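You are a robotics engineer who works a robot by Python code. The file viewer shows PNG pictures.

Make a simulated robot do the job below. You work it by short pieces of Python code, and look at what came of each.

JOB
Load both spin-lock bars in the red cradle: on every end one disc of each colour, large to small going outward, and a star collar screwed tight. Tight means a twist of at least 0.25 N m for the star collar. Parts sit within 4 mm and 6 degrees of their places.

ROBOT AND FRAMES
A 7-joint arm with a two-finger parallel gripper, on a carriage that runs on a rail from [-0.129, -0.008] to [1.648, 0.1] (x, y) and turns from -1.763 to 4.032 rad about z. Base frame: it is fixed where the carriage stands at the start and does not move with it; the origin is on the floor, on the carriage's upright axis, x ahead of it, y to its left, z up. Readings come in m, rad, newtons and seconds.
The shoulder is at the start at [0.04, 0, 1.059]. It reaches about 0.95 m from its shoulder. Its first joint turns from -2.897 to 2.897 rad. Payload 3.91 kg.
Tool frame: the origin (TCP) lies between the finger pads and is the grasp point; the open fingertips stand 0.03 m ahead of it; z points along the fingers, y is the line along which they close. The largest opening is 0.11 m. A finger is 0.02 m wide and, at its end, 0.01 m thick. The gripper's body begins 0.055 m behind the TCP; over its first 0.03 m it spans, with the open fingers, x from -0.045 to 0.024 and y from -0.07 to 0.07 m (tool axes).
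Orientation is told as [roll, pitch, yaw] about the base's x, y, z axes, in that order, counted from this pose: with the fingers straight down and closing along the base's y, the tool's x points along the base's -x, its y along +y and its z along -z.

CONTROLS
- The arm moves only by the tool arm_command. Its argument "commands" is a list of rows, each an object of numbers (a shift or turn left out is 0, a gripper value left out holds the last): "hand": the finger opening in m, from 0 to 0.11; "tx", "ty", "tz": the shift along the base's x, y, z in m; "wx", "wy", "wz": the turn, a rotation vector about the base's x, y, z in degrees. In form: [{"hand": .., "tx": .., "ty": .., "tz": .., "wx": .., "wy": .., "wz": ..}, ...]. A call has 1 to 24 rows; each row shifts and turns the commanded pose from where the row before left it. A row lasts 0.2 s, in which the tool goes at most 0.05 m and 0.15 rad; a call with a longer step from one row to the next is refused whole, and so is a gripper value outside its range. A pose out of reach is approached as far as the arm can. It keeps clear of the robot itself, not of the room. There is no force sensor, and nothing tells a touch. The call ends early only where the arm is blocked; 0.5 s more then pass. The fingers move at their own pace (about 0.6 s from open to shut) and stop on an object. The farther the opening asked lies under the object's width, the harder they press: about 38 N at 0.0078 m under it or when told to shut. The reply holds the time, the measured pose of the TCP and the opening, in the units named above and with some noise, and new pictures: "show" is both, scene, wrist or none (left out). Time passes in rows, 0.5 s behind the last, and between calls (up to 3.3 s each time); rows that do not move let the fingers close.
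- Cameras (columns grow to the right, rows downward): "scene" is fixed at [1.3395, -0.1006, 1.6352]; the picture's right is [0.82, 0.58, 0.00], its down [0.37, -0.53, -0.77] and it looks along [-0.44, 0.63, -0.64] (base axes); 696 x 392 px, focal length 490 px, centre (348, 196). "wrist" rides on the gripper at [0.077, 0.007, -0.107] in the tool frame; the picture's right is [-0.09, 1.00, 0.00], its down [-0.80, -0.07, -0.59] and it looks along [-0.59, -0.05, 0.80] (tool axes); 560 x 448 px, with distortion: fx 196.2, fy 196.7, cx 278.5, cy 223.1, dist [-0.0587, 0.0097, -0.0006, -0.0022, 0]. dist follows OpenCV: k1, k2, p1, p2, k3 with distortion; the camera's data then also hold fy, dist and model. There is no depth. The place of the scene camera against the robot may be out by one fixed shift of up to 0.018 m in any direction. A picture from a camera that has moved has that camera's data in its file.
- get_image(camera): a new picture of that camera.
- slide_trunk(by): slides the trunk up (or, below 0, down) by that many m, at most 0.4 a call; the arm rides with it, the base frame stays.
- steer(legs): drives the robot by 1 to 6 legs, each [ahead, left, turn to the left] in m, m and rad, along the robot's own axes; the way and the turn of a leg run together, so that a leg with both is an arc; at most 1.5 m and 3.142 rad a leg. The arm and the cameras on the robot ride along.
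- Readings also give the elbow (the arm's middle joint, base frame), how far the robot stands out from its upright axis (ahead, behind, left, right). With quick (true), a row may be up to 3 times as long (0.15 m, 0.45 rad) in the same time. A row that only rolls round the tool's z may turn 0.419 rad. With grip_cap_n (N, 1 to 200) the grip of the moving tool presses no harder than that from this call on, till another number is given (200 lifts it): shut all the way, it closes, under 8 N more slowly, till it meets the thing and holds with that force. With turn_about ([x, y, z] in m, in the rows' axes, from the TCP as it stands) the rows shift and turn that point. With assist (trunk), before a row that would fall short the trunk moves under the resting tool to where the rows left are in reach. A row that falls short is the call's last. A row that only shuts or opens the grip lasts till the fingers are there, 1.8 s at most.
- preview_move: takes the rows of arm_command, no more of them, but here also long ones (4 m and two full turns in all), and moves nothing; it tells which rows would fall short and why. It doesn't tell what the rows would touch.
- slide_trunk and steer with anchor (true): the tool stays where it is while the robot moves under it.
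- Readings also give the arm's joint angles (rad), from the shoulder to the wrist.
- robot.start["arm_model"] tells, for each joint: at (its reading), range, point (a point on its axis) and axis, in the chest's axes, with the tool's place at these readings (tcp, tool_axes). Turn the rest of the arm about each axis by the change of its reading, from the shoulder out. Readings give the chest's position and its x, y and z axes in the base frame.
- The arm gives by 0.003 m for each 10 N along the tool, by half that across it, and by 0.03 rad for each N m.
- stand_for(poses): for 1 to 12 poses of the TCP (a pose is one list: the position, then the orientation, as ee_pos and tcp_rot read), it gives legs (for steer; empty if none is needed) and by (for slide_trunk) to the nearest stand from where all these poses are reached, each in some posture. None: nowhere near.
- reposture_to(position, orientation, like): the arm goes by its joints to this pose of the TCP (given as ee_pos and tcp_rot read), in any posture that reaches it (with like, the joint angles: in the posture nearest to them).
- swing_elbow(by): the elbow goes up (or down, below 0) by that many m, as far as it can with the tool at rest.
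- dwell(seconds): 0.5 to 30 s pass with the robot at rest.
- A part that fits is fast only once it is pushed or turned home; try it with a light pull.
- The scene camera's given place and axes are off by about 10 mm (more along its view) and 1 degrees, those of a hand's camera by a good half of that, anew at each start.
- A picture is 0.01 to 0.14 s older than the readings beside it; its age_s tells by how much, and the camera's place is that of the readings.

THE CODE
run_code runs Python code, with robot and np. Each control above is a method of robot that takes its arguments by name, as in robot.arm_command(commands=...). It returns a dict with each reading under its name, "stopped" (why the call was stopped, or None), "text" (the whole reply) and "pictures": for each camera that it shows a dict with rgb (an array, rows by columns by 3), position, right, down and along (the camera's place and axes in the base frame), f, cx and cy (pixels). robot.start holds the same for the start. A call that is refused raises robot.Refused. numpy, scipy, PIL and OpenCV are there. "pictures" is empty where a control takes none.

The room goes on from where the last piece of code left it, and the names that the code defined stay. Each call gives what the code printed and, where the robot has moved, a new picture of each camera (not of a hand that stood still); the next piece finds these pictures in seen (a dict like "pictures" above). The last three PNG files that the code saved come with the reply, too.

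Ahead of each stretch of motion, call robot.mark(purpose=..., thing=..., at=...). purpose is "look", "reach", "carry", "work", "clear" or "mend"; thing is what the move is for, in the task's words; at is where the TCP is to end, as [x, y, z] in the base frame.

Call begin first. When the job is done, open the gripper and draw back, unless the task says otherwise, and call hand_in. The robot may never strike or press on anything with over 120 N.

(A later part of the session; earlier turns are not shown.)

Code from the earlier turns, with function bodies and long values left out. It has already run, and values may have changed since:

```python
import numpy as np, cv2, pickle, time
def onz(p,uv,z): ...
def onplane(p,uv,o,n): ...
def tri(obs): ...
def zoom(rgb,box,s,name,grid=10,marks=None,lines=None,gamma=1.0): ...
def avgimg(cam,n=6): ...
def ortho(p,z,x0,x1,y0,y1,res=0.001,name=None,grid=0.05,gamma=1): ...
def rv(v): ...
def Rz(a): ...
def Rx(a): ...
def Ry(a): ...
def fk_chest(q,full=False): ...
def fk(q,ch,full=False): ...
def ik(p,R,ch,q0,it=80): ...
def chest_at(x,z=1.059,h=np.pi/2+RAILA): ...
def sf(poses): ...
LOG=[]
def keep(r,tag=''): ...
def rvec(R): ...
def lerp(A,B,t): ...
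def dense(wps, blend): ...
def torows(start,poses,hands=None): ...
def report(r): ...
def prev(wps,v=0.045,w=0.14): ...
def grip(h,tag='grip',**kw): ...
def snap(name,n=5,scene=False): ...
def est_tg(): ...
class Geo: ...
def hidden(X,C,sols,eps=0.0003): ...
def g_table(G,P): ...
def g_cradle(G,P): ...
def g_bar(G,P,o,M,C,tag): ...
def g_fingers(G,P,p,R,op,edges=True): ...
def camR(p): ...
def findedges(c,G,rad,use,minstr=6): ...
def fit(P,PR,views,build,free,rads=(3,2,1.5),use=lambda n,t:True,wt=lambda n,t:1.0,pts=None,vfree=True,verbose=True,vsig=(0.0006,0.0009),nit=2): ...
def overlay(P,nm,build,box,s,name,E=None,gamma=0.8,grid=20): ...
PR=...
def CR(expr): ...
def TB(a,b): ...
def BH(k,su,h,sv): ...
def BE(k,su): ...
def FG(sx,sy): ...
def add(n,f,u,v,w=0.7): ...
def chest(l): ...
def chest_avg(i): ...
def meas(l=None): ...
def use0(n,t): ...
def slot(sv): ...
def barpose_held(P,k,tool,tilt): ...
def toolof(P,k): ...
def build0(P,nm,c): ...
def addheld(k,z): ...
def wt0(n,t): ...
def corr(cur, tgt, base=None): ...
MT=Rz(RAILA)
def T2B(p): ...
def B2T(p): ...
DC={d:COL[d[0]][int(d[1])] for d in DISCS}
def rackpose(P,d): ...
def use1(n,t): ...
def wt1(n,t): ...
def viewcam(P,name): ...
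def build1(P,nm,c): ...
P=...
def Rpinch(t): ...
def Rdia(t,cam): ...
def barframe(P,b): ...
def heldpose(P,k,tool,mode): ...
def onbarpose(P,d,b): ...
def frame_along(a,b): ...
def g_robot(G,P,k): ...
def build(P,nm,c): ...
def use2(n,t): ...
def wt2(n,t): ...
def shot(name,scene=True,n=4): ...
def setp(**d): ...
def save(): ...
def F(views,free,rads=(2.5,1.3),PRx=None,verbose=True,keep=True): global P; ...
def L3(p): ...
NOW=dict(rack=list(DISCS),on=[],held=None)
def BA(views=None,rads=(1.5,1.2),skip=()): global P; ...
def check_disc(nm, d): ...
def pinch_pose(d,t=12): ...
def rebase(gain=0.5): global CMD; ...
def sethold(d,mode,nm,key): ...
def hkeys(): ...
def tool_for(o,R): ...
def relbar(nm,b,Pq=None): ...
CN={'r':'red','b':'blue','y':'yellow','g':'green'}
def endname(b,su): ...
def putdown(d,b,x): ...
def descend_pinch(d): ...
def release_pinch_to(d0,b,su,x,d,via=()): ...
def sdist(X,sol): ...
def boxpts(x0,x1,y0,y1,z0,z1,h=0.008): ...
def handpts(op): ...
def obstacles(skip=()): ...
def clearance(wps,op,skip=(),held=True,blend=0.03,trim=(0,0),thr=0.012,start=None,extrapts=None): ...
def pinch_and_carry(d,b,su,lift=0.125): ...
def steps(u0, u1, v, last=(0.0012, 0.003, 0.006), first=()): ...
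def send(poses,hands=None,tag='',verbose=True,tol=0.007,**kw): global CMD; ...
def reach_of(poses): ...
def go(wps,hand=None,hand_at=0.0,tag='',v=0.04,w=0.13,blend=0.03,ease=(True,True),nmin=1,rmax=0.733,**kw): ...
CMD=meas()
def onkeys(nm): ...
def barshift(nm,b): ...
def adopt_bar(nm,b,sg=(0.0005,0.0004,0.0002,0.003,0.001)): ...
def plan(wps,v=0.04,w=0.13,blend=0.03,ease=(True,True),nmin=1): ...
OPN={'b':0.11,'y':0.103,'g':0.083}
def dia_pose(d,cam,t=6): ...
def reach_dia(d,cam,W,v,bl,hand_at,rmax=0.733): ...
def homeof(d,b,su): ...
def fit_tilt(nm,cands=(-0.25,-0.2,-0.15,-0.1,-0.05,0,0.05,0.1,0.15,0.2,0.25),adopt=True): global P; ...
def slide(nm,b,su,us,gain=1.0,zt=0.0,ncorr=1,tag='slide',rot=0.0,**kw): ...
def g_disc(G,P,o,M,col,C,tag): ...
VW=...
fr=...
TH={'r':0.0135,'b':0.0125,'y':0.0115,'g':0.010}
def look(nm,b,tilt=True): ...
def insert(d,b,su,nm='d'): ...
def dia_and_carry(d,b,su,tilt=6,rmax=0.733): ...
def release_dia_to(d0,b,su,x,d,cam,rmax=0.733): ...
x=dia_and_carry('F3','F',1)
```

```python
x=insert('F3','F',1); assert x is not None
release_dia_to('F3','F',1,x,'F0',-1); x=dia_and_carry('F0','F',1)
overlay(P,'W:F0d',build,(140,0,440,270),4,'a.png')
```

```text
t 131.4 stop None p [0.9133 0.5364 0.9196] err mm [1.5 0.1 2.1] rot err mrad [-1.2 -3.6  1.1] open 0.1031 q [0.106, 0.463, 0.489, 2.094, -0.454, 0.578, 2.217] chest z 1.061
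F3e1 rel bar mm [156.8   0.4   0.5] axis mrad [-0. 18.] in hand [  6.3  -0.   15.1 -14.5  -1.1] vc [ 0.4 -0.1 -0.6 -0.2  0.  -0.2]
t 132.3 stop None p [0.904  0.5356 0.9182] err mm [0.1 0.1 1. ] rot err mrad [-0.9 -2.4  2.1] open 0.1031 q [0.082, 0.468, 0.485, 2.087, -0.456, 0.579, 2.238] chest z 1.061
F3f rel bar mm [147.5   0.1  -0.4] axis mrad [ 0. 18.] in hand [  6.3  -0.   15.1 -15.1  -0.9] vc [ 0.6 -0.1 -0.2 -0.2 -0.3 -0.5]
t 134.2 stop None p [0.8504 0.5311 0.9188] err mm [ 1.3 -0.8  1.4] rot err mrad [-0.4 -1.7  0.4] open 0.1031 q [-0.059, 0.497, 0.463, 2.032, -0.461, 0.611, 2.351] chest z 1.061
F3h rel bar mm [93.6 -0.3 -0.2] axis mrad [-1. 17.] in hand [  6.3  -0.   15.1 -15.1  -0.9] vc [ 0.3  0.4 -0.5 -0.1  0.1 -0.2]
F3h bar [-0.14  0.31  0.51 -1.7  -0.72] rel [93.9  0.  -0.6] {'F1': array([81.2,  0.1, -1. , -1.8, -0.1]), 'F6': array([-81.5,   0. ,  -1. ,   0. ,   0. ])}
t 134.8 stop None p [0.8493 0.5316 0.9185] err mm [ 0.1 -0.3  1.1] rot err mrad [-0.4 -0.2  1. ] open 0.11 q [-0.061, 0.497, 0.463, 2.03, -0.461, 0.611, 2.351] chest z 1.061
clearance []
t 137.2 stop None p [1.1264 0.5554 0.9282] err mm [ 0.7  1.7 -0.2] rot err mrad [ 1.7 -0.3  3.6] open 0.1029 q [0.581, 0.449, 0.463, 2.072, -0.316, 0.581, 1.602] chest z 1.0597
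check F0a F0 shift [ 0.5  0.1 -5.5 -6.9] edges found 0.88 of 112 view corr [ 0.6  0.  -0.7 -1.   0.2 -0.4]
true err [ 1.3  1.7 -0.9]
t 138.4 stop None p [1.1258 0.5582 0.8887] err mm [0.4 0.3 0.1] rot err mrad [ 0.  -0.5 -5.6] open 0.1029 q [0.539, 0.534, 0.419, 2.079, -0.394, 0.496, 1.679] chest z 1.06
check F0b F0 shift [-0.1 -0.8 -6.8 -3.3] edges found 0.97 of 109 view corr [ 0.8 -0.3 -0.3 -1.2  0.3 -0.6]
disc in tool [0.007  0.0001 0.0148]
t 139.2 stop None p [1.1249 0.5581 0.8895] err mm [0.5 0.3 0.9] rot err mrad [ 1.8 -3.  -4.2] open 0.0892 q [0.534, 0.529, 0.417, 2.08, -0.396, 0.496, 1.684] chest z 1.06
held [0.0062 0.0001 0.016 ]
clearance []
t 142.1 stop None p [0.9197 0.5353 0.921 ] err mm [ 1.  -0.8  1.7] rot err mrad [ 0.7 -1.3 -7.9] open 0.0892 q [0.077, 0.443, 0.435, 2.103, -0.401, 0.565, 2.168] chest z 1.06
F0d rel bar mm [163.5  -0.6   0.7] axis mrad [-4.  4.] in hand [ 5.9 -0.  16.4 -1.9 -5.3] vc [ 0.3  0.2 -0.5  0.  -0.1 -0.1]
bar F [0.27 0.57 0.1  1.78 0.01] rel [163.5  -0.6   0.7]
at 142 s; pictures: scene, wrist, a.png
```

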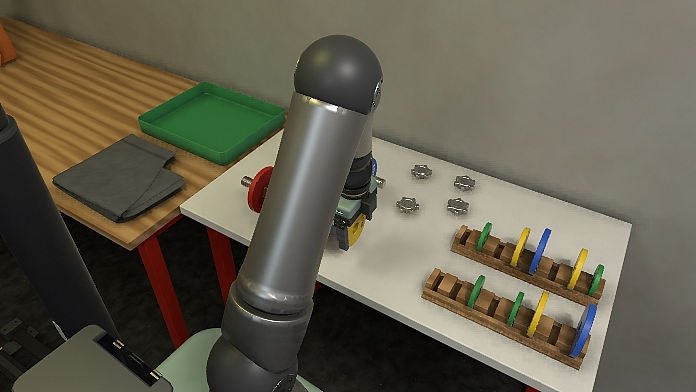

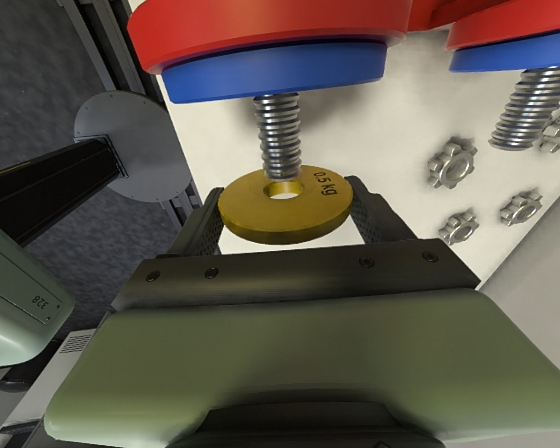

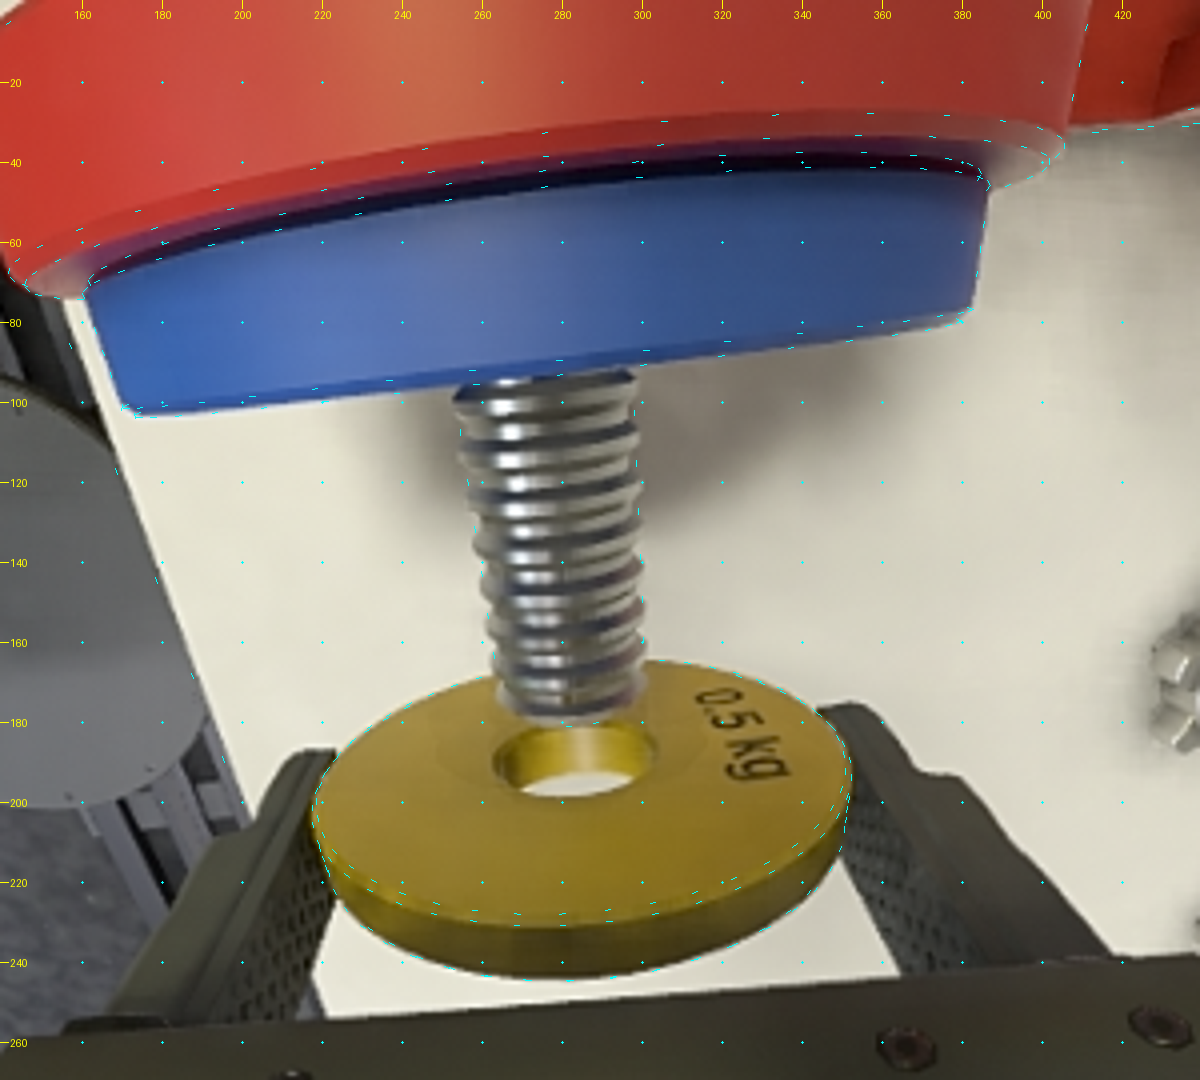

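```python
x=insert('F0','F',1); assert x is not None
release_dia_to('F0','F',1,x,'F2',-1); x=dia_and_carry('F2','F',1)
overlay(P,'W:F2d',build,(140,0,440,270),4,'a.png')
```

```text
t 143.4 stop None p [0.9041 0.5339 0.9198] err mm [ 0.6 -1.6  1. ] rot err mrad [ 0.9 -1.9 -7.7] open 0.0892 q [0.058, 0.457, 0.457, 2.091, -0.433, 0.574, 2.229] chest z 1.0602
F0f rel bar mm [147.1  -0.9  -0.5] axis mrad [-3.  6.] in hand [ 5.9 -0.  16.3 -2.9 -5.6] vc [-0.3  0.3 -0.5 -0.3 -0.2 -0.3]
t 145.0 stop None p [0.8627 0.533  0.9198] err mm [ 1.6 -0.3  0.7] rot err mrad [-0.7 -2.8 -7.2] open 0.0889 q [-0.051, 0.483, 0.442, 2.042, -0.436, 0.604, 2.314] chest z 1.0602
F0h rel bar mm [106.2   0.6  -0.2] axis mrad [-3.  6.] in hand [ 5.9 -0.  16.3 -2.9 -5.6] vc [ 0.   0.1 -0.2 -0.1 -0.  -0.5]
F0h bar [ 0.27  0.32  0.08 -0.73 -1.77] rel [106.2   0.9  -0.3] {'F1': array([80.9,  0.2, -1.1,  0.5, -1.2]), 'F6': array([-81.5,   0. ,  -1. ,   0. ,   0. ]), 'F3': array([93.8,  0.1, -0.9, -4. , -4.1])}
t 145.8 stop None p [0.8615 0.5325 0.9201] err mm [ 0.3 -0.8  1. ] rot err mrad [ 0.3 -1.3 -7.1] open 0.1033 q [-0.052, 0.483, 0.442, 2.042, -0.436, 0.602, 2.318] chest z 1.0603
clearance []
t 148.4 stop None p [1.2063 0.557  0.9196] err mm [ 0.1 -2.   2.7] rot err mrad [-1.1 -1.7  2.6] open 0.0832 q [0.716, 0.508, 0.431, 1.995, -0.295, 0.6, 1.408] chest z 1.059
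check F2a F2 shift [ 0.  -0.4 -3.1 -4.1] edges found 0.88 of 112 view corr [ 0.5  0.6 -0.4 -0.4  0.  -0.3]
true err [ 0.6 -1.4  2.4]
t 149.9 stop None p [1.2062 0.5627 0.8776] err mm [ 0.1 -0.4  0.5] rot err mrad [-1.1 -2.  -5.6] open 0.0832 q [0.656, 0.593, 0.367, 1.993, -0.337, 0.511, 1.452] chest z 1.059
check F2b F2 shift [-0.  -0.6 -0.6 -1. ] edges found 0.83 of 106 view corr [ 0.9 -0.2 -0.5 -0.5  0.7 -1. ]
disc in tool [0.0076 0.0007 0.0151]
t 150.8 stop None p [1.2059 0.5629 0.8776] err mm [ 0.7 -0.1  0.5] rot err mrad [-0.6 -3.5 -6.7] open 0.0692 q [0.654, 0.592, 0.365, 1.993, -0.337, 0.511, 1.454] chest z 1.0589
held [0.0071 0.0002 0.0153]
clearance []
t 153.7 stop None p [0.9195 0.5362 0.9186] err mm [ 0.7  0.  -0.1] rot err mrad [ 0.5 -4.8 -8.4] open 0.0691 q [0.04, 0.445, 0.393, 2.098, -0.379, 0.559, 2.147] chest z 1.0597
F2d rel bar mm [161.5   0.8  -0.5] axis mrad [-4. 62.] in hand [  7.5  -0.   15.2 -56.3 -11.1] vc [ 0.1  0.8 -0.4 -0.1 -0.  -0.2]
bar F [ 0.25  0.39  0.2   0.71 -0.17] rel [161.6   1.   -0.5]
at 154 s; pictures: scene, wrist, a.png
```

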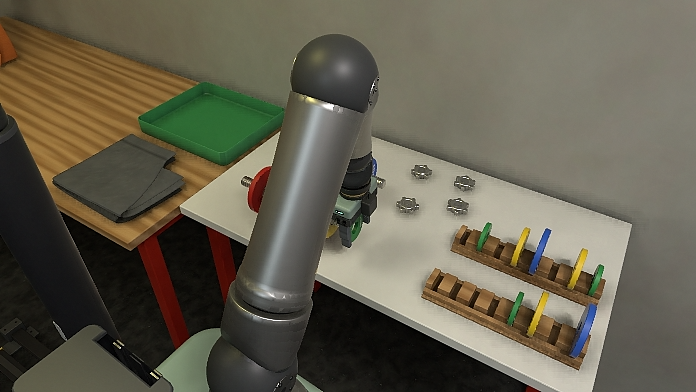

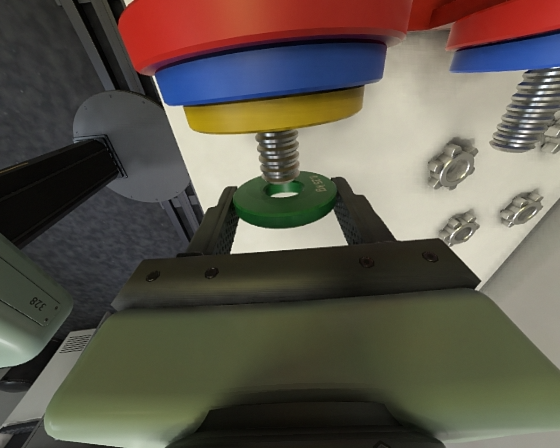

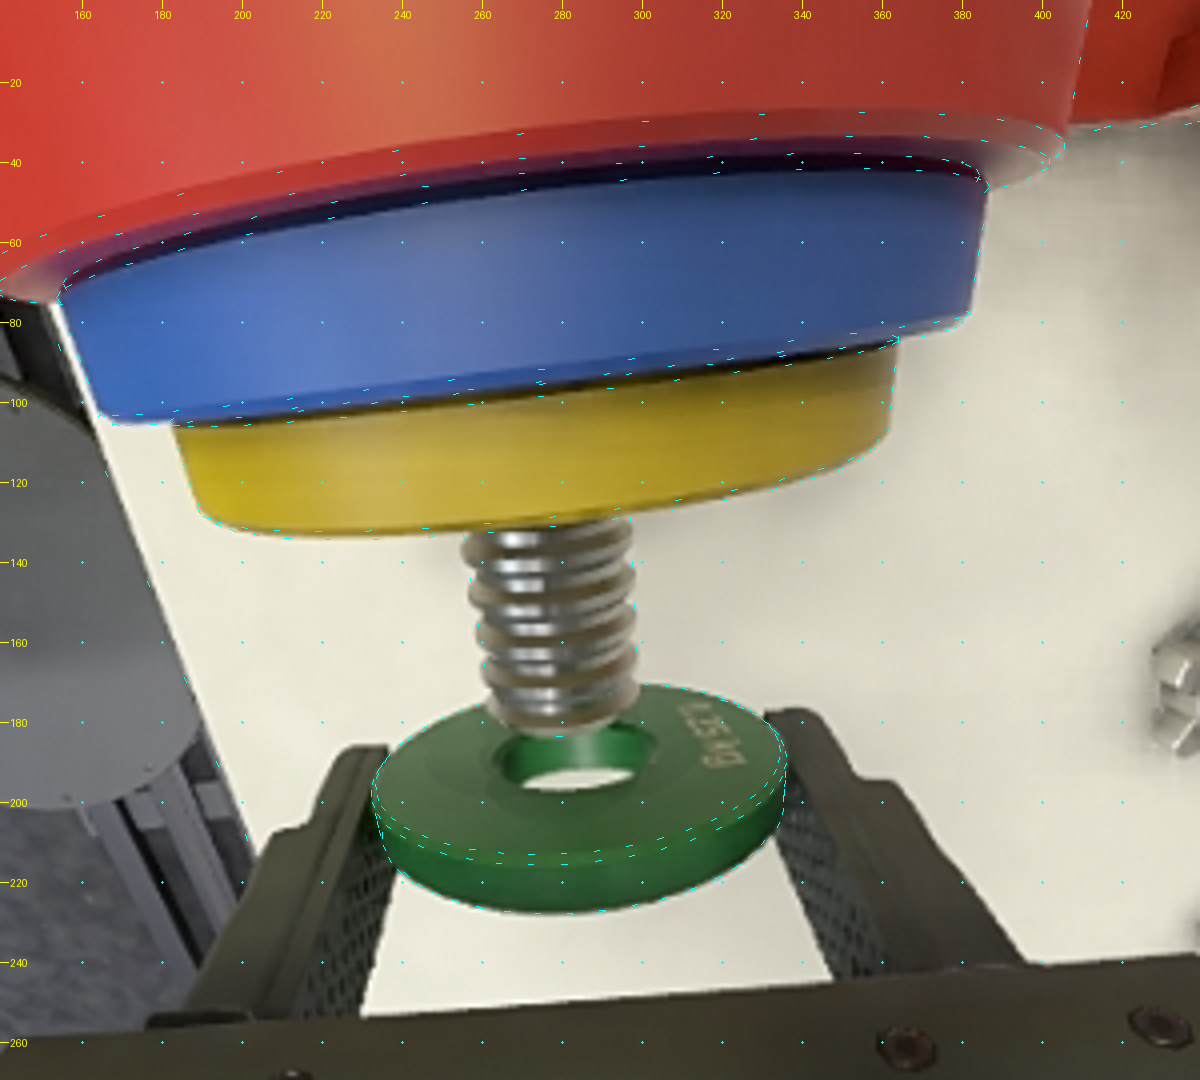

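```python
import inspect
XO=0.0108
def dia_pose(d,cam,t=6):
    R=Rdia(t,cam); return rackpose(P,d)[0]-R@np.array([XO-TH[DC[d]]/2,0,0.015]),R
def dia_and_carry(d,b,su,tilt=6,rmax=0.733):
    col=DC[d]; Rd=P['R'+col]; T=TH[col]
    tp,tR=toolof(P,d+'b'); x=tR.T@(rackpose(P,d)[0]-tp); e=x-[XO-T/2,0,0.015]; e[2]=0; e=np.where(np.abs(e)>0.0008,0.8*e,0)
    send([(CMD[0]+CMD[1]@e,CMD[1])],[0.0],'grip')
    if LOG[-1]['opening']>2*Rd+0.0012: grip(0.0)
    assert abs(LOG[-1]['opening']-2*Rd)<0.003
    shot(d+'c',scene=False); F(['W:'+d+'c'],[],verbose=False); sethold(d,'dia',d+'c','h'+d)
    ob,Mb=barframe(P,b); Rt=Rz(P['s'+b+'a'])@Rdia(tilt,-su); pre=tool_for(ob+Mb[:,0]*su*(0.148+T/2+0.008),Rt)
    robot.mark(purpose='carry',thing=CN[col]+' disc onto the '+endname(b,su),at=L3(tool_for(ob+Mb[:,0]*su*homeof(d,b,su),Rt)[0]))
    p0,R=CMD; zc=P['z'+col]; u0=P[d+'u']
    tops=[0.042]+[P['z'+DC[e]]+P['R'+DC[e]] for e in NOW['rack'] if P[e+'u']<u0+0.01 and (e[0]==d[0] or (d[0]=='F')!=(b=='F'))]
    lift=max(tops)+Rd+0.028-zc; top=p0+[0,0,lift]
    if su>0:
        m=B2T(top); m[0]=0.33; m[1]=m[1]+(B2T(pre[0])[1]-m[1])*(u0-0.33)/(u0-0.19); W=[(top,R),(T2B(m),lerp((p0,R),pre,0.5)[1]),(pre[0]+Mb[:,0]*0.028,Rt),pre]; v=[0.024,0.045,0.04,0.011]; bl=[0.014,0.04,0.018]
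    else:
        zt=0.143+Rd+0.032; m0=B2T(top); m0[0]=0.2; m0[2]=zt+0.015; m=B2T(pre[0]); m0[1]=m0[1]+(m[1]-m0[1])*(u0-0.2)/(u0+0.17); m[2]=zt+0.005; m1=B2T(pre[0]); m1[0]-=0.016
        m[0]=-0.135; m2=m1.copy(); m2[2]+=Rd+0.025
        W=[(top,R),(T2B(m0),lerp((p0,R),pre,0.6)[1]),(T2B(m),Rt),(T2B(m2),Rt),(T2B(m1),Rt),pre]; v=[0.026,0.048,0.048,0.035,0.028,0.006]; bl=[0.014,0.1,0.025,0.02,0.009]
    cl=clearance(W,2*Rd,blend=bl,trim=(0.8,0.0),thr=0.016); print('clearance',cl); assert not cl or cl[0][0]>4.5
    go(W,v=v,blend=bl,rmax=rmax); look(d+'d',b); return adopt_bar(d+'d',b)
x=insert('F2','F',1); assert x is not None
release_dia_to('F2','F',1,x,'K3',-1); x=dia_and_carry('K3','B',1)
overlay(P,'W:K3d',build,(0,0,440,270),3.3,'a.png')
```

```text
t 154.6 stop None p [0.914  0.5362 0.9182] err mm [-0.1  1.  -0.3] rot err mrad [ 0.6 -1.9 -2.3] open 0.0691 q [0.117, 0.454, 0.466, 2.103, -0.342, 0.536, 2.101] chest z 1.0594
F2e1 rel bar mm [155.3   1.1   0.3] axis mrad [6. 4.] in hand [  7.5  -0.   15.2 -56.6 -11.2] vc [ 0.3  0.4  0.3 -0.   0.1 -0.2]
t 155.5 stop None p [0.9063 0.5339 0.9188] err mm [ 0.  -0.2  0.4] rot err mrad [ 2.3 -1.7 -4.2] open 0.0691 q [0.093, 0.452, 0.461, 2.105, -0.344, 0.532, 2.124] chest z 1.0595
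F2f rel bar mm [147.4  -0.9   0.1] axis mrad [4. 4.] in hand [  7.5  -0.   15.2 -56.9 -11.5] vc [ 0.2  0.2 -0.3 -0.1 -0.4 -0.5]
t 157.0 stop None p [0.8751 0.5332 0.9184] err mm [0.7 0.6 0.1] rot err mrad [-0.  -1.2 -4.5] open 0.0691 q [0.009, 0.469, 0.445, 2.072, -0.349, 0.548, 2.192] chest z 1.0595
F2h rel bar mm [116.6   0.1  -0.3] axis mrad [4. 3.] in hand [  7.5  -0.   15.2 -56.9 -11.5] vc [ 0.6  0.1 -0.4 -0.4 -0.2 -0.4]
F2h bar [ 0.17  0.35  0.02 -1.34  0.38] rel [116.7   0.3  -0.1] {'F1': array([80.9,  0.1, -1.1, -1.3, -0.6]), 'F6': array([-81.5,   0. ,  -1. ,   0. ,   0. ]), 'F3': array([93.4,  0.1, -0.8,  6.1, -0.1]), 'F0': array([105.6,   0.1,  -1.1,   7.6,   1.7])}
t 157.6 stop None p [0.8747 0.5332 0.9185] err mm [0.3 0.6 0.1] rot err mrad [ 0.5 -1.2 -4. ] open 0.083 q [0.007, 0.469, 0.445, 2.072, -0.349, 0.548, 2.192] chest z 1.0595
clearance []
t 160.6 stop None p [1.2344 0.7198 0.9256] err mm [-0.6 -0.7 -2.8] rot err mrad [ 0.6  0.7 -2.4] open 0.1031 q [0.564, 0.848, 0.417, 1.339, -0.344, 0.923, 1.422] chest z 1.0599
check K3a K3 shift [ 0.  -0.2 -1.9 -4.5] edges found 0.93 of 111 view corr [ 1.2 -0.2 -0.1  0.7  0.5 -0.8]
true err [ 0.6 -0.8 -2.9]
t 161.8 stop None p [1.2346 0.7265 0.8884] err mm [-0.2  1.8 -0.2] rot err mrad [ 1.3  1.1 -3.2] open 0.1031 q [0.543, 0.911, 0.391, 1.326, -0.353, 0.869, 1.428] chest z 1.0599
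check K3b K3 shift [ 0.1 -0.2 -0.5 -2.7] edges found 0.87 of 101 view corr [ 0.9 -0.8 -0.1  0.7  0.4  0.3]
disc in tool [ 0.0057 -0.001   0.0146]
t 162.8 stop None p [1.2344 0.7249 0.8881] err mm [-0.5  1.  -0.4] rot err mrad [ 0.5  0.2 -3.6] open 0.089 q [0.543, 0.909, 0.389, 1.332, -0.353, 0.867, 1.429] chest z 1.0599
held [0.0055 0.0001 0.0146]
clearance []
t 166.4 stop None p [0.9064 0.7072 0.9195] err mm [-1.1  1.7  1.4] rot err mrad [-0.7 -1.2 -5.5] open 0.089 q [0.017, 0.787, 0.382, 1.464, -0.386, 0.859, 2.009] chest z 1.0588
K3d rel bar mm [161.2   1.8   0.9] axis mrad [-0.  3.] in hand [ 5.3 -0.1 15.  -2.4 -5.8] vc [ 0.3  0.1 -0.  -0.2 -0.2  0.1]
bar B [ 0.25 -0.18  0.07  1.15 -1.49] rel [161.2   2.1   0.8]
at 166 s; pictures: scene, wrist, a.png
```

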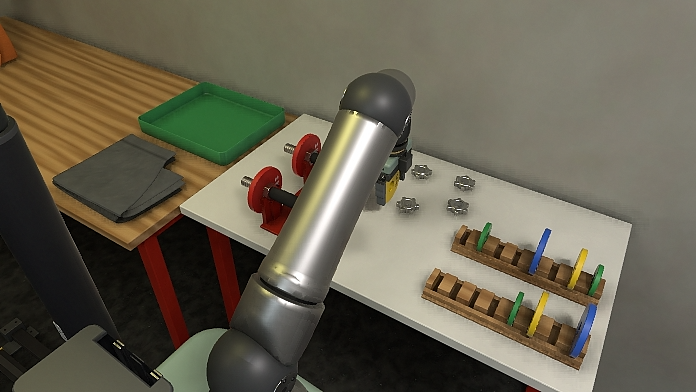

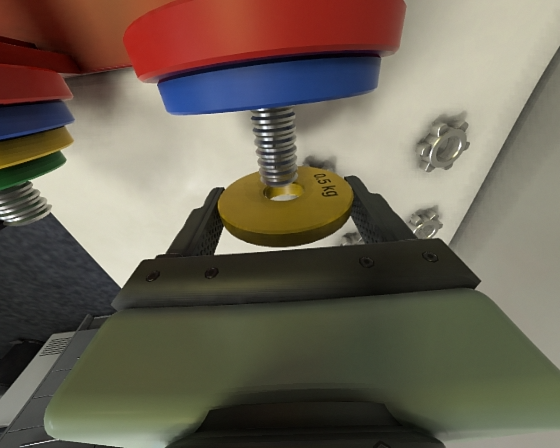

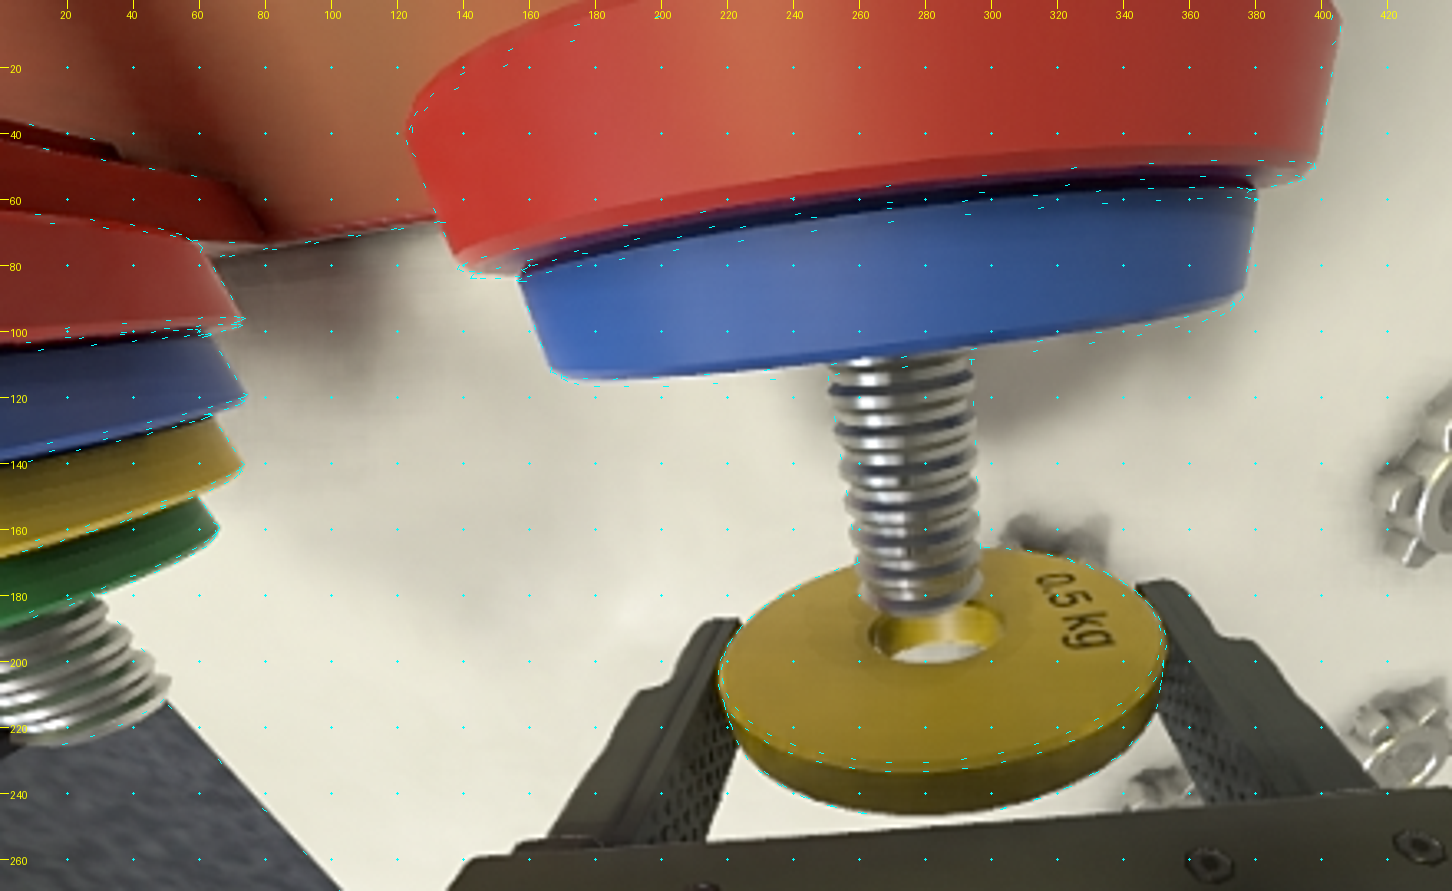

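```python
for d_,w_ in (('K2',0.0807),('K0',0.0937)): P[d_+'w']=w_; PR[d_+'w']=(w_,0.001); P[d_+'wp']=0; P[d_+'wa']=0
adopt_bar('K3d','B'); barshift('K3d','B')
x=insert('K3','B',1); assert x is not None
release_dia_to('K3','B',1,x,'K1',-1); x=dia_and_carry('K1','B',1)
overlay(P,'W:K1d',build,(0,0,440,270),3.3,'a.png')
```

```text
bar B [ 0.53 -0.25  0.14  0.66 -1.75] rel [160.9   2.2   0.7]
K3d bar [ 1.24 -0.12 -0.07 -0.03 -7.97] rel [160.2   2.3   0.1] {'K2': array([ 80.7,   0. ,  -1. , -17.4,  -4.2]), 'K5': array([-81.,   0.,  -1.,   0.,   0.]), 'K0': array([ 93.8,   0. ,  -1. , -14.1,  -2.9])}
t 167.2 stop None p [0.9046 0.7048 0.9195] err mm [1.1 0.9 1.9] rot err mrad [-0.  -1.1 -6. ] open 0.089 q [0.014, 0.782, 0.38, 1.473, -0.386, 0.853, 2.014] chest z 1.0588
K3e1 rel bar mm [158.6  -0.    0.2] axis mrad [1. 2.] in hand [ 5.3 -0.1 15.1 -1.8 -6.2] vc [-0.1  0.  -0.5  0.1 -0.1  0. ]
t 168.4 stop None p [0.8923 0.7047 0.9184] err mm [-0.8  1.5  0.9] rot err mrad [-1.  -1.3 -5.6] open 0.089 q [-0.01, 0.791, 0.377, 1.459, -0.386, 0.86, 2.032] chest z 1.0588
K3f rel bar mm [146.6   0.6  -0.5] axis mrad [1. 4.] in hand [ 5.3 -0.1 15.  -3.6 -5.3] vc [ 0.2 -0.1 -0.1 -0.1 -0.1  0.1]
t 170.1 stop None p [0.8522 0.7008 0.9192] err mm [0.8 0.5 1.5] rot err mrad [-1.2 -0.8 -5.6] open 0.089 q [-0.072, 0.812, 0.393, 1.422, -0.408, 0.885, 2.107] chest z 1.0591
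K3h rel bar mm [106.9  -0.7  -0.1] axis mrad [0. 3.] in hand [ 5.3 -0.1 15.  -3.6 -5.3] vc [ 0.7  0.1 -0.5  0.3 -0.1 -0.1]
K3h bar [ 0.03  0.04  0.23 -2.36 -2.15] rel [107.3  -0.5  -0.2] {'K2': array([81.6,  0.1, -1.1,  2.8,  1.8]), 'K5': array([-81.,   0.,  -1.,   0.,   0.]), 'K0': array([94.3,  0. , -0.8,  5.7, -0.9])}
t 170.8 stop None p [0.8523 0.701  0.9197] err mm [1.  0.7 2. ] rot err mrad [-1.3 -2.  -5.7] open 0.1031 q [-0.072, 0.812, 0.391, 1.421, -0.408, 0.887, 2.105] chest z 1.0592
clearance []
t 173.1 stop None p [1.1579 0.7156 0.92  ] err mm [1.9 0.2 3.2] rot err mrad [-0.5 -1.4 -3.7] open 0.0831 q [0.452, 0.799, 0.403, 1.452, -0.351, 0.857, 1.564] chest z 1.0602
check K1a K1 shift [-0.4  0.   2.   5.9] edges found 0.82 of 111 view corr [ 0.3 -0.1  0.  -0.  -0.2 -0. ]
true err [2.3 0.1 3.2]
t 174.4 stop None p [1.1561 0.7211 0.8756] err mm [ 0.4  1.5 -1.5] rot err mrad [ 0.1 -2.3 -3.1] open 0.0831 q [0.424, 0.871, 0.368, 1.445, -0.367, 0.787, 1.576] chest z 1.0601
check K1b K1 shift [-0.5  0.7  0.1  2.2] edges found 0.84 of 104 view corr [ 0.5 -0.7  0.1 -0.  -0.1 -0. ]
disc in tool [ 0.0068 -0.0006  0.0135]
t 175.4 stop None p [1.1553 0.7198 0.8769] err mm [ 0.4  0.2 -0.2] rot err mrad [-1.8 -5.4 -4. ] open 0.0691 q [0.421, 0.869, 0.367, 1.445, -0.367, 0.791, 1.581] chest z 1.0601
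held [ 0.0063 -0.0001  0.0147]
clearance []
t 178.4 stop None p [0.9079 0.7064 0.9167] err mm [ 0.1  1.4 -1.8] rot err mrad [-0.  -0.6 -0.4] open 0.0691 q [0.016, 0.789, 0.374, 1.47, -0.38, 0.848, 2.0] chest z 1.06
K1d rel bar mm [161.3   1.7  -1.7] axis mrad [4. 8.] in hand [ 6.5  0.  14.6 -8.2 -5.7] vc [ 0.4  0.2  0.1 -0.1 -0.1  0.1]
bar B [ 0.65 -0.28  0.14  0.22 -1.65] rel [161.2   1.7  -1.6]
at 178 s; pictures: scene, wrist, a.png
```

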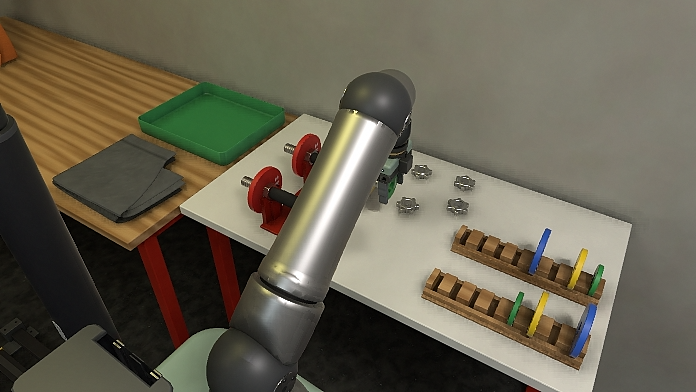

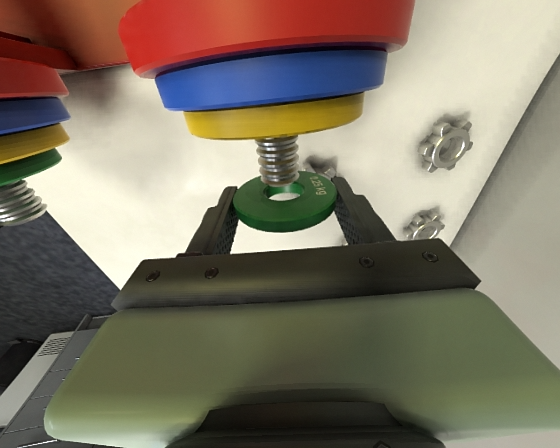

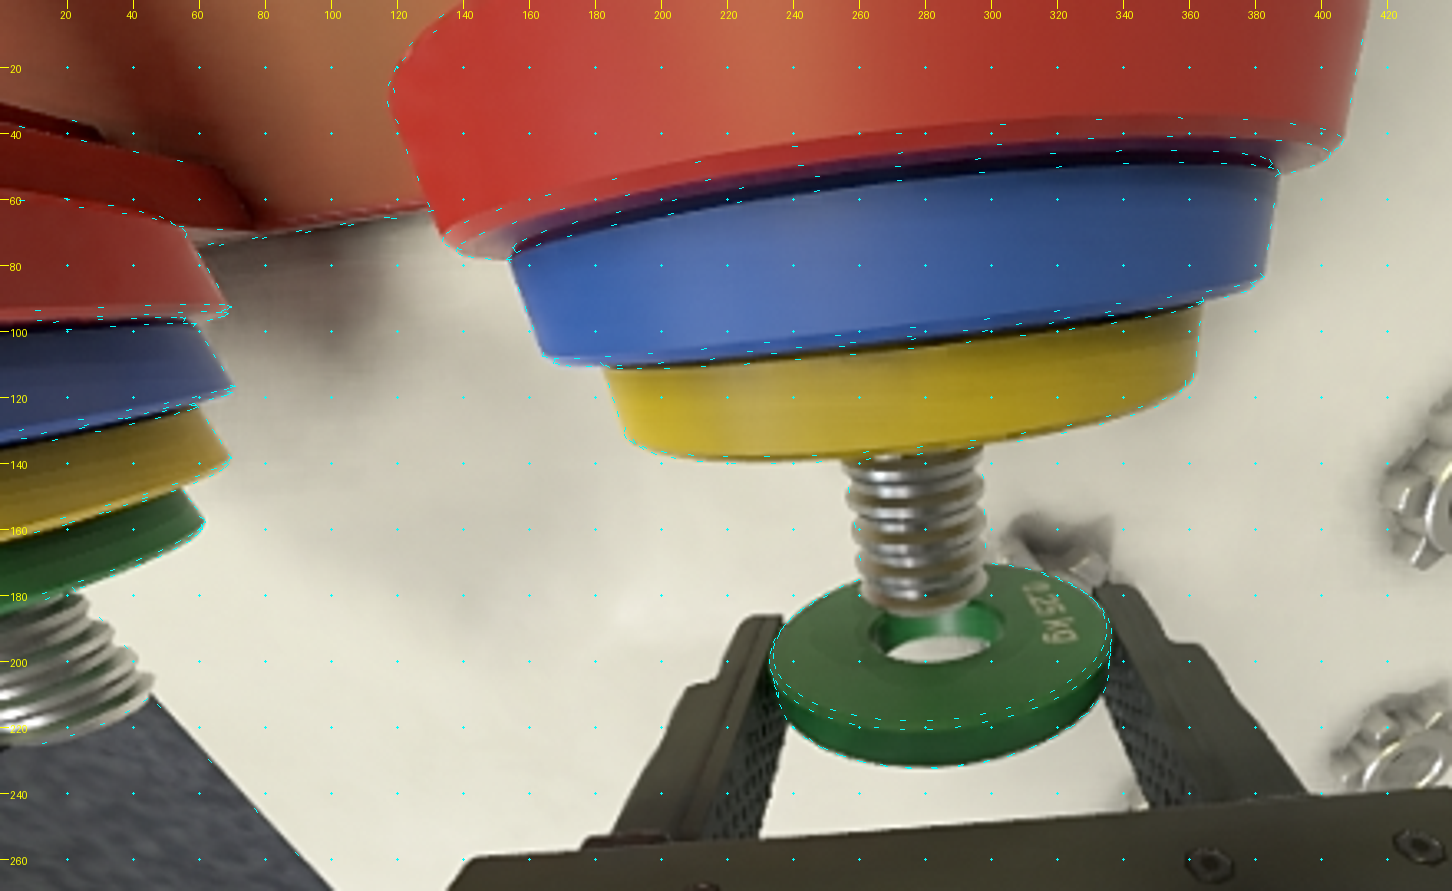

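```python
x=insert('K1','B',1); assert x is not None
W,v,bl=release_dia_to('K1','B',1,x,None,None)
W=W+[(T2B([0.30,0.07,0.175]),Rpinch(6))]
reach_dia('K4',1,W,v+[0.04],bl+[0.08],1.0)
overlay(P,'W:K4b',build,(0,0,560,270),2.7,'a.png')
```

```text
t 179.3 stop None p [0.9018 0.7042 0.918 ] err mm [-1.   0.7 -1.6] rot err mrad [ 0.  -1.  -0.2] open 0.0691 q [0.005, 0.785, 0.372, 1.473, -0.379, 0.848, 2.009] chest z 1.06
K1e1 rel bar mm [155.4  -0.2  -0.5] axis mrad [5. 6.] in hand [ 6.5  0.  14.8 -5.8 -6.3] vc [ 0.7  0.1  0.  -0.1 -0.1  0.2]
t 180.2 stop None p [0.895  0.7044 0.9184] err mm [ 0.1  1.2 -1.5] rot err mrad [-0.2 -1.9 -0.2] open 0.0691 q [-0.01, 0.789, 0.368, 1.464, -0.379, 0.853, 2.021] chest z 1.06
K1f rel bar mm [147.5   0.2  -0.3] axis mrad [4. 7.] in hand [ 6.4  0.  14.8 -5.9 -5.8] vc [-0.4 -0.2 -0.2 -0.2  0.  -0.3]
t 181.6 stop None p [0.8639 0.7014 0.9189] err mm [ 0.9  0.3 -1.1] rot err mrad [ 1.7 -1.6 -1.5] open 0.0691 q [-0.072, 0.798, 0.358, 1.44, -0.375, 0.864, 2.066] chest z 1.06
K1h rel bar mm [117.   -0.7   0.3] axis mrad [3. 7.] in hand [ 6.4  0.  14.8 -5.9 -5.8] vc [ 0.3  0.  -0.2  0.1  0.  -0.3]
K1h bar [ 0.08 -0.05  0.12  0.17 -2.59] rel [117.5  -0.8   0.3] {'K2': array([81.5,  0. , -1. ,  0.1, -0.5]), 'K5': array([-81.,   0.,  -1.,   0.,   0.]), 'K0': array([94.3, -0. , -0.8, -0.7,  1.5]), 'K3': array([106.5,  -0. ,  -1.1,   5.6,   9.2])}
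t 182.3 stop None p [0.8628 0.7007 0.9195] err mm [-0.3 -0.4 -0.5] rot err mrad [ 2.6 -0.9 -2. ] open 0.0828 q [-0.073, 0.798, 0.358, 1.44, -0.375, 0.864, 2.068] chest z 1.0601
clearance [(8.7, 'finger', 'K4', 4.0)]
rows 27
t 187.7 stop None p [1.2593 0.7165 0.9899] err mm [-1.   0.4 -0.3] rot err mrad [ 2.9 -0.7 -1.6] open 0.1098 q [0.89, 0.988, 1.049, 1.264, -0.848, 1.23, -1.459] chest z 1.0595
t 188.7 stop None p [1.2653 0.7227 0.9349] err mm [ 0.   0.6 -1.8] rot err mrad [2.7 3.3 0.6] open 0.1098 q [0.88, 1.075, 1.023, 1.269, -0.911, 1.164, -1.48] chest z 1.0599
check K4a K4 shift [-0.1  0.4  6.2 -0.4] edges found 0.91 of 112 view corr [-0.  -0.2 -0.5  0.5  0.2  0.5]
true err [-0.   0.5 -2.3]
t 189.9 stop None p [1.2646 0.726  0.8953] err mm [-0.5 -0.3 -1.6] rot err mrad [-7.1 -1.3 -1.5] open 0.1098 q [0.855, 1.122, 0.977, 1.267, -0.935, 1.115, -1.468] chest z 1.0599
check K4b K4 shift [-0.   0.2  3.1 -3.5] edges found 0.97 of 90 view corr [ 0.1 -0.3  1.   0.6  0.1  1.1]
disc in tool [ 0.0049 -0.0007  0.0144]
at 190 s; pictures: scene, wrist, a.png
```

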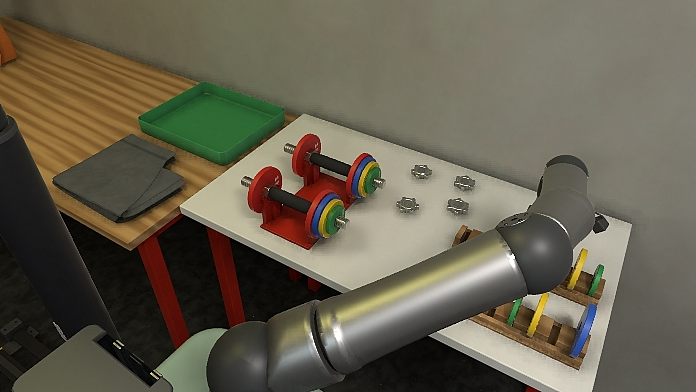

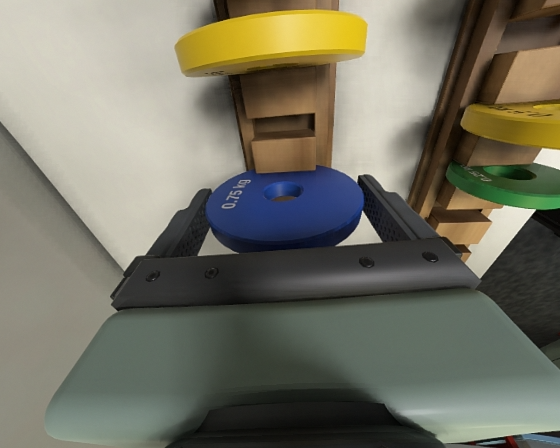

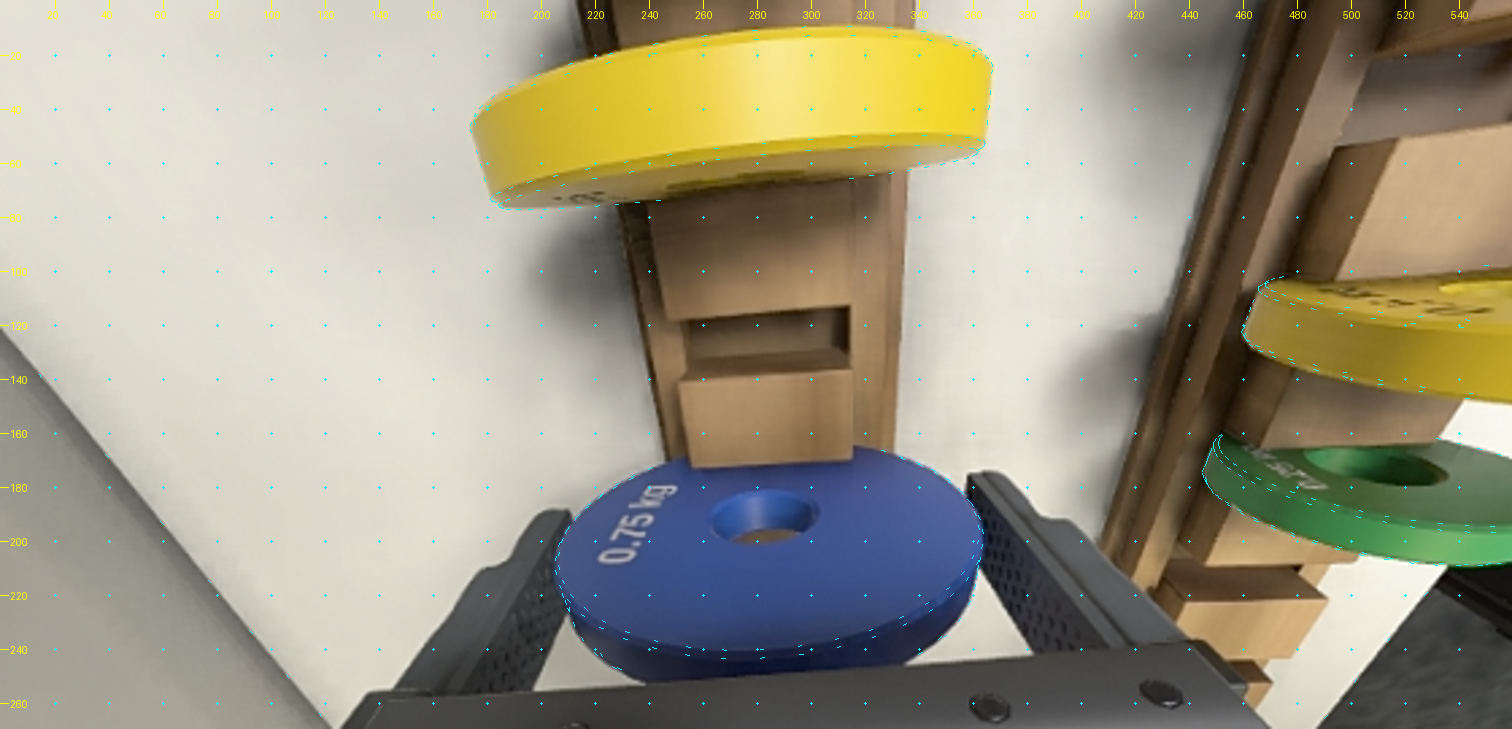

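```python
x=dia_and_carry('K4','B',-1,tilt=18)
overlay(P,'W:K4d',build,(120,0,560,270),3.3,'a.png')
```

```text
t 190.9 stop None p [1.2648 0.7269 0.8966] err mm [-0.3  0.7 -0.4] rot err mrad [-3.6 -2.1 -0.9] open 0.1033 q [0.855, 1.121, 0.977, 1.265, -0.934, 1.115, -1.47] chest z 1.0599
held [0.0049 0.0002 0.015 ]
clearance []
rows 27
t 196.2 stop None p [0.5623 0.6819 0.9196] err mm [-0.7  1.3  1.3] rot err mrad [-4.3 -1.2  1.2] open 0.1033 q [-0.436, 1.216, 0.867, 0.836, -1.101, 1.196, -0.489] chest z 1.0593
t 197.2 stop None p [0.5742 0.6824 0.9185] err mm [-0.1  1.2  1. ] rot err mrad [-6.2 -1.7  1.3] open 0.1033 q [-0.401, 1.194, 0.866, 0.901, -1.101, 1.173, -0.471] chest z 1.0593
K4d rel bar mm [-162.5   -0.2    0.6] axis mrad [1. 4.] in hand [ 4.9  0.1 14.7  4.4 -1.4] vc [-0.1 -1.1 -0.6 -0.1  0.1 -0.2]
bar B [ 0.67 -0.02  0.28 -0.96 -1.36] rel [-162.5   -0.5    0.4]
at 197 s; pictures: scene, wrist, a.png
```

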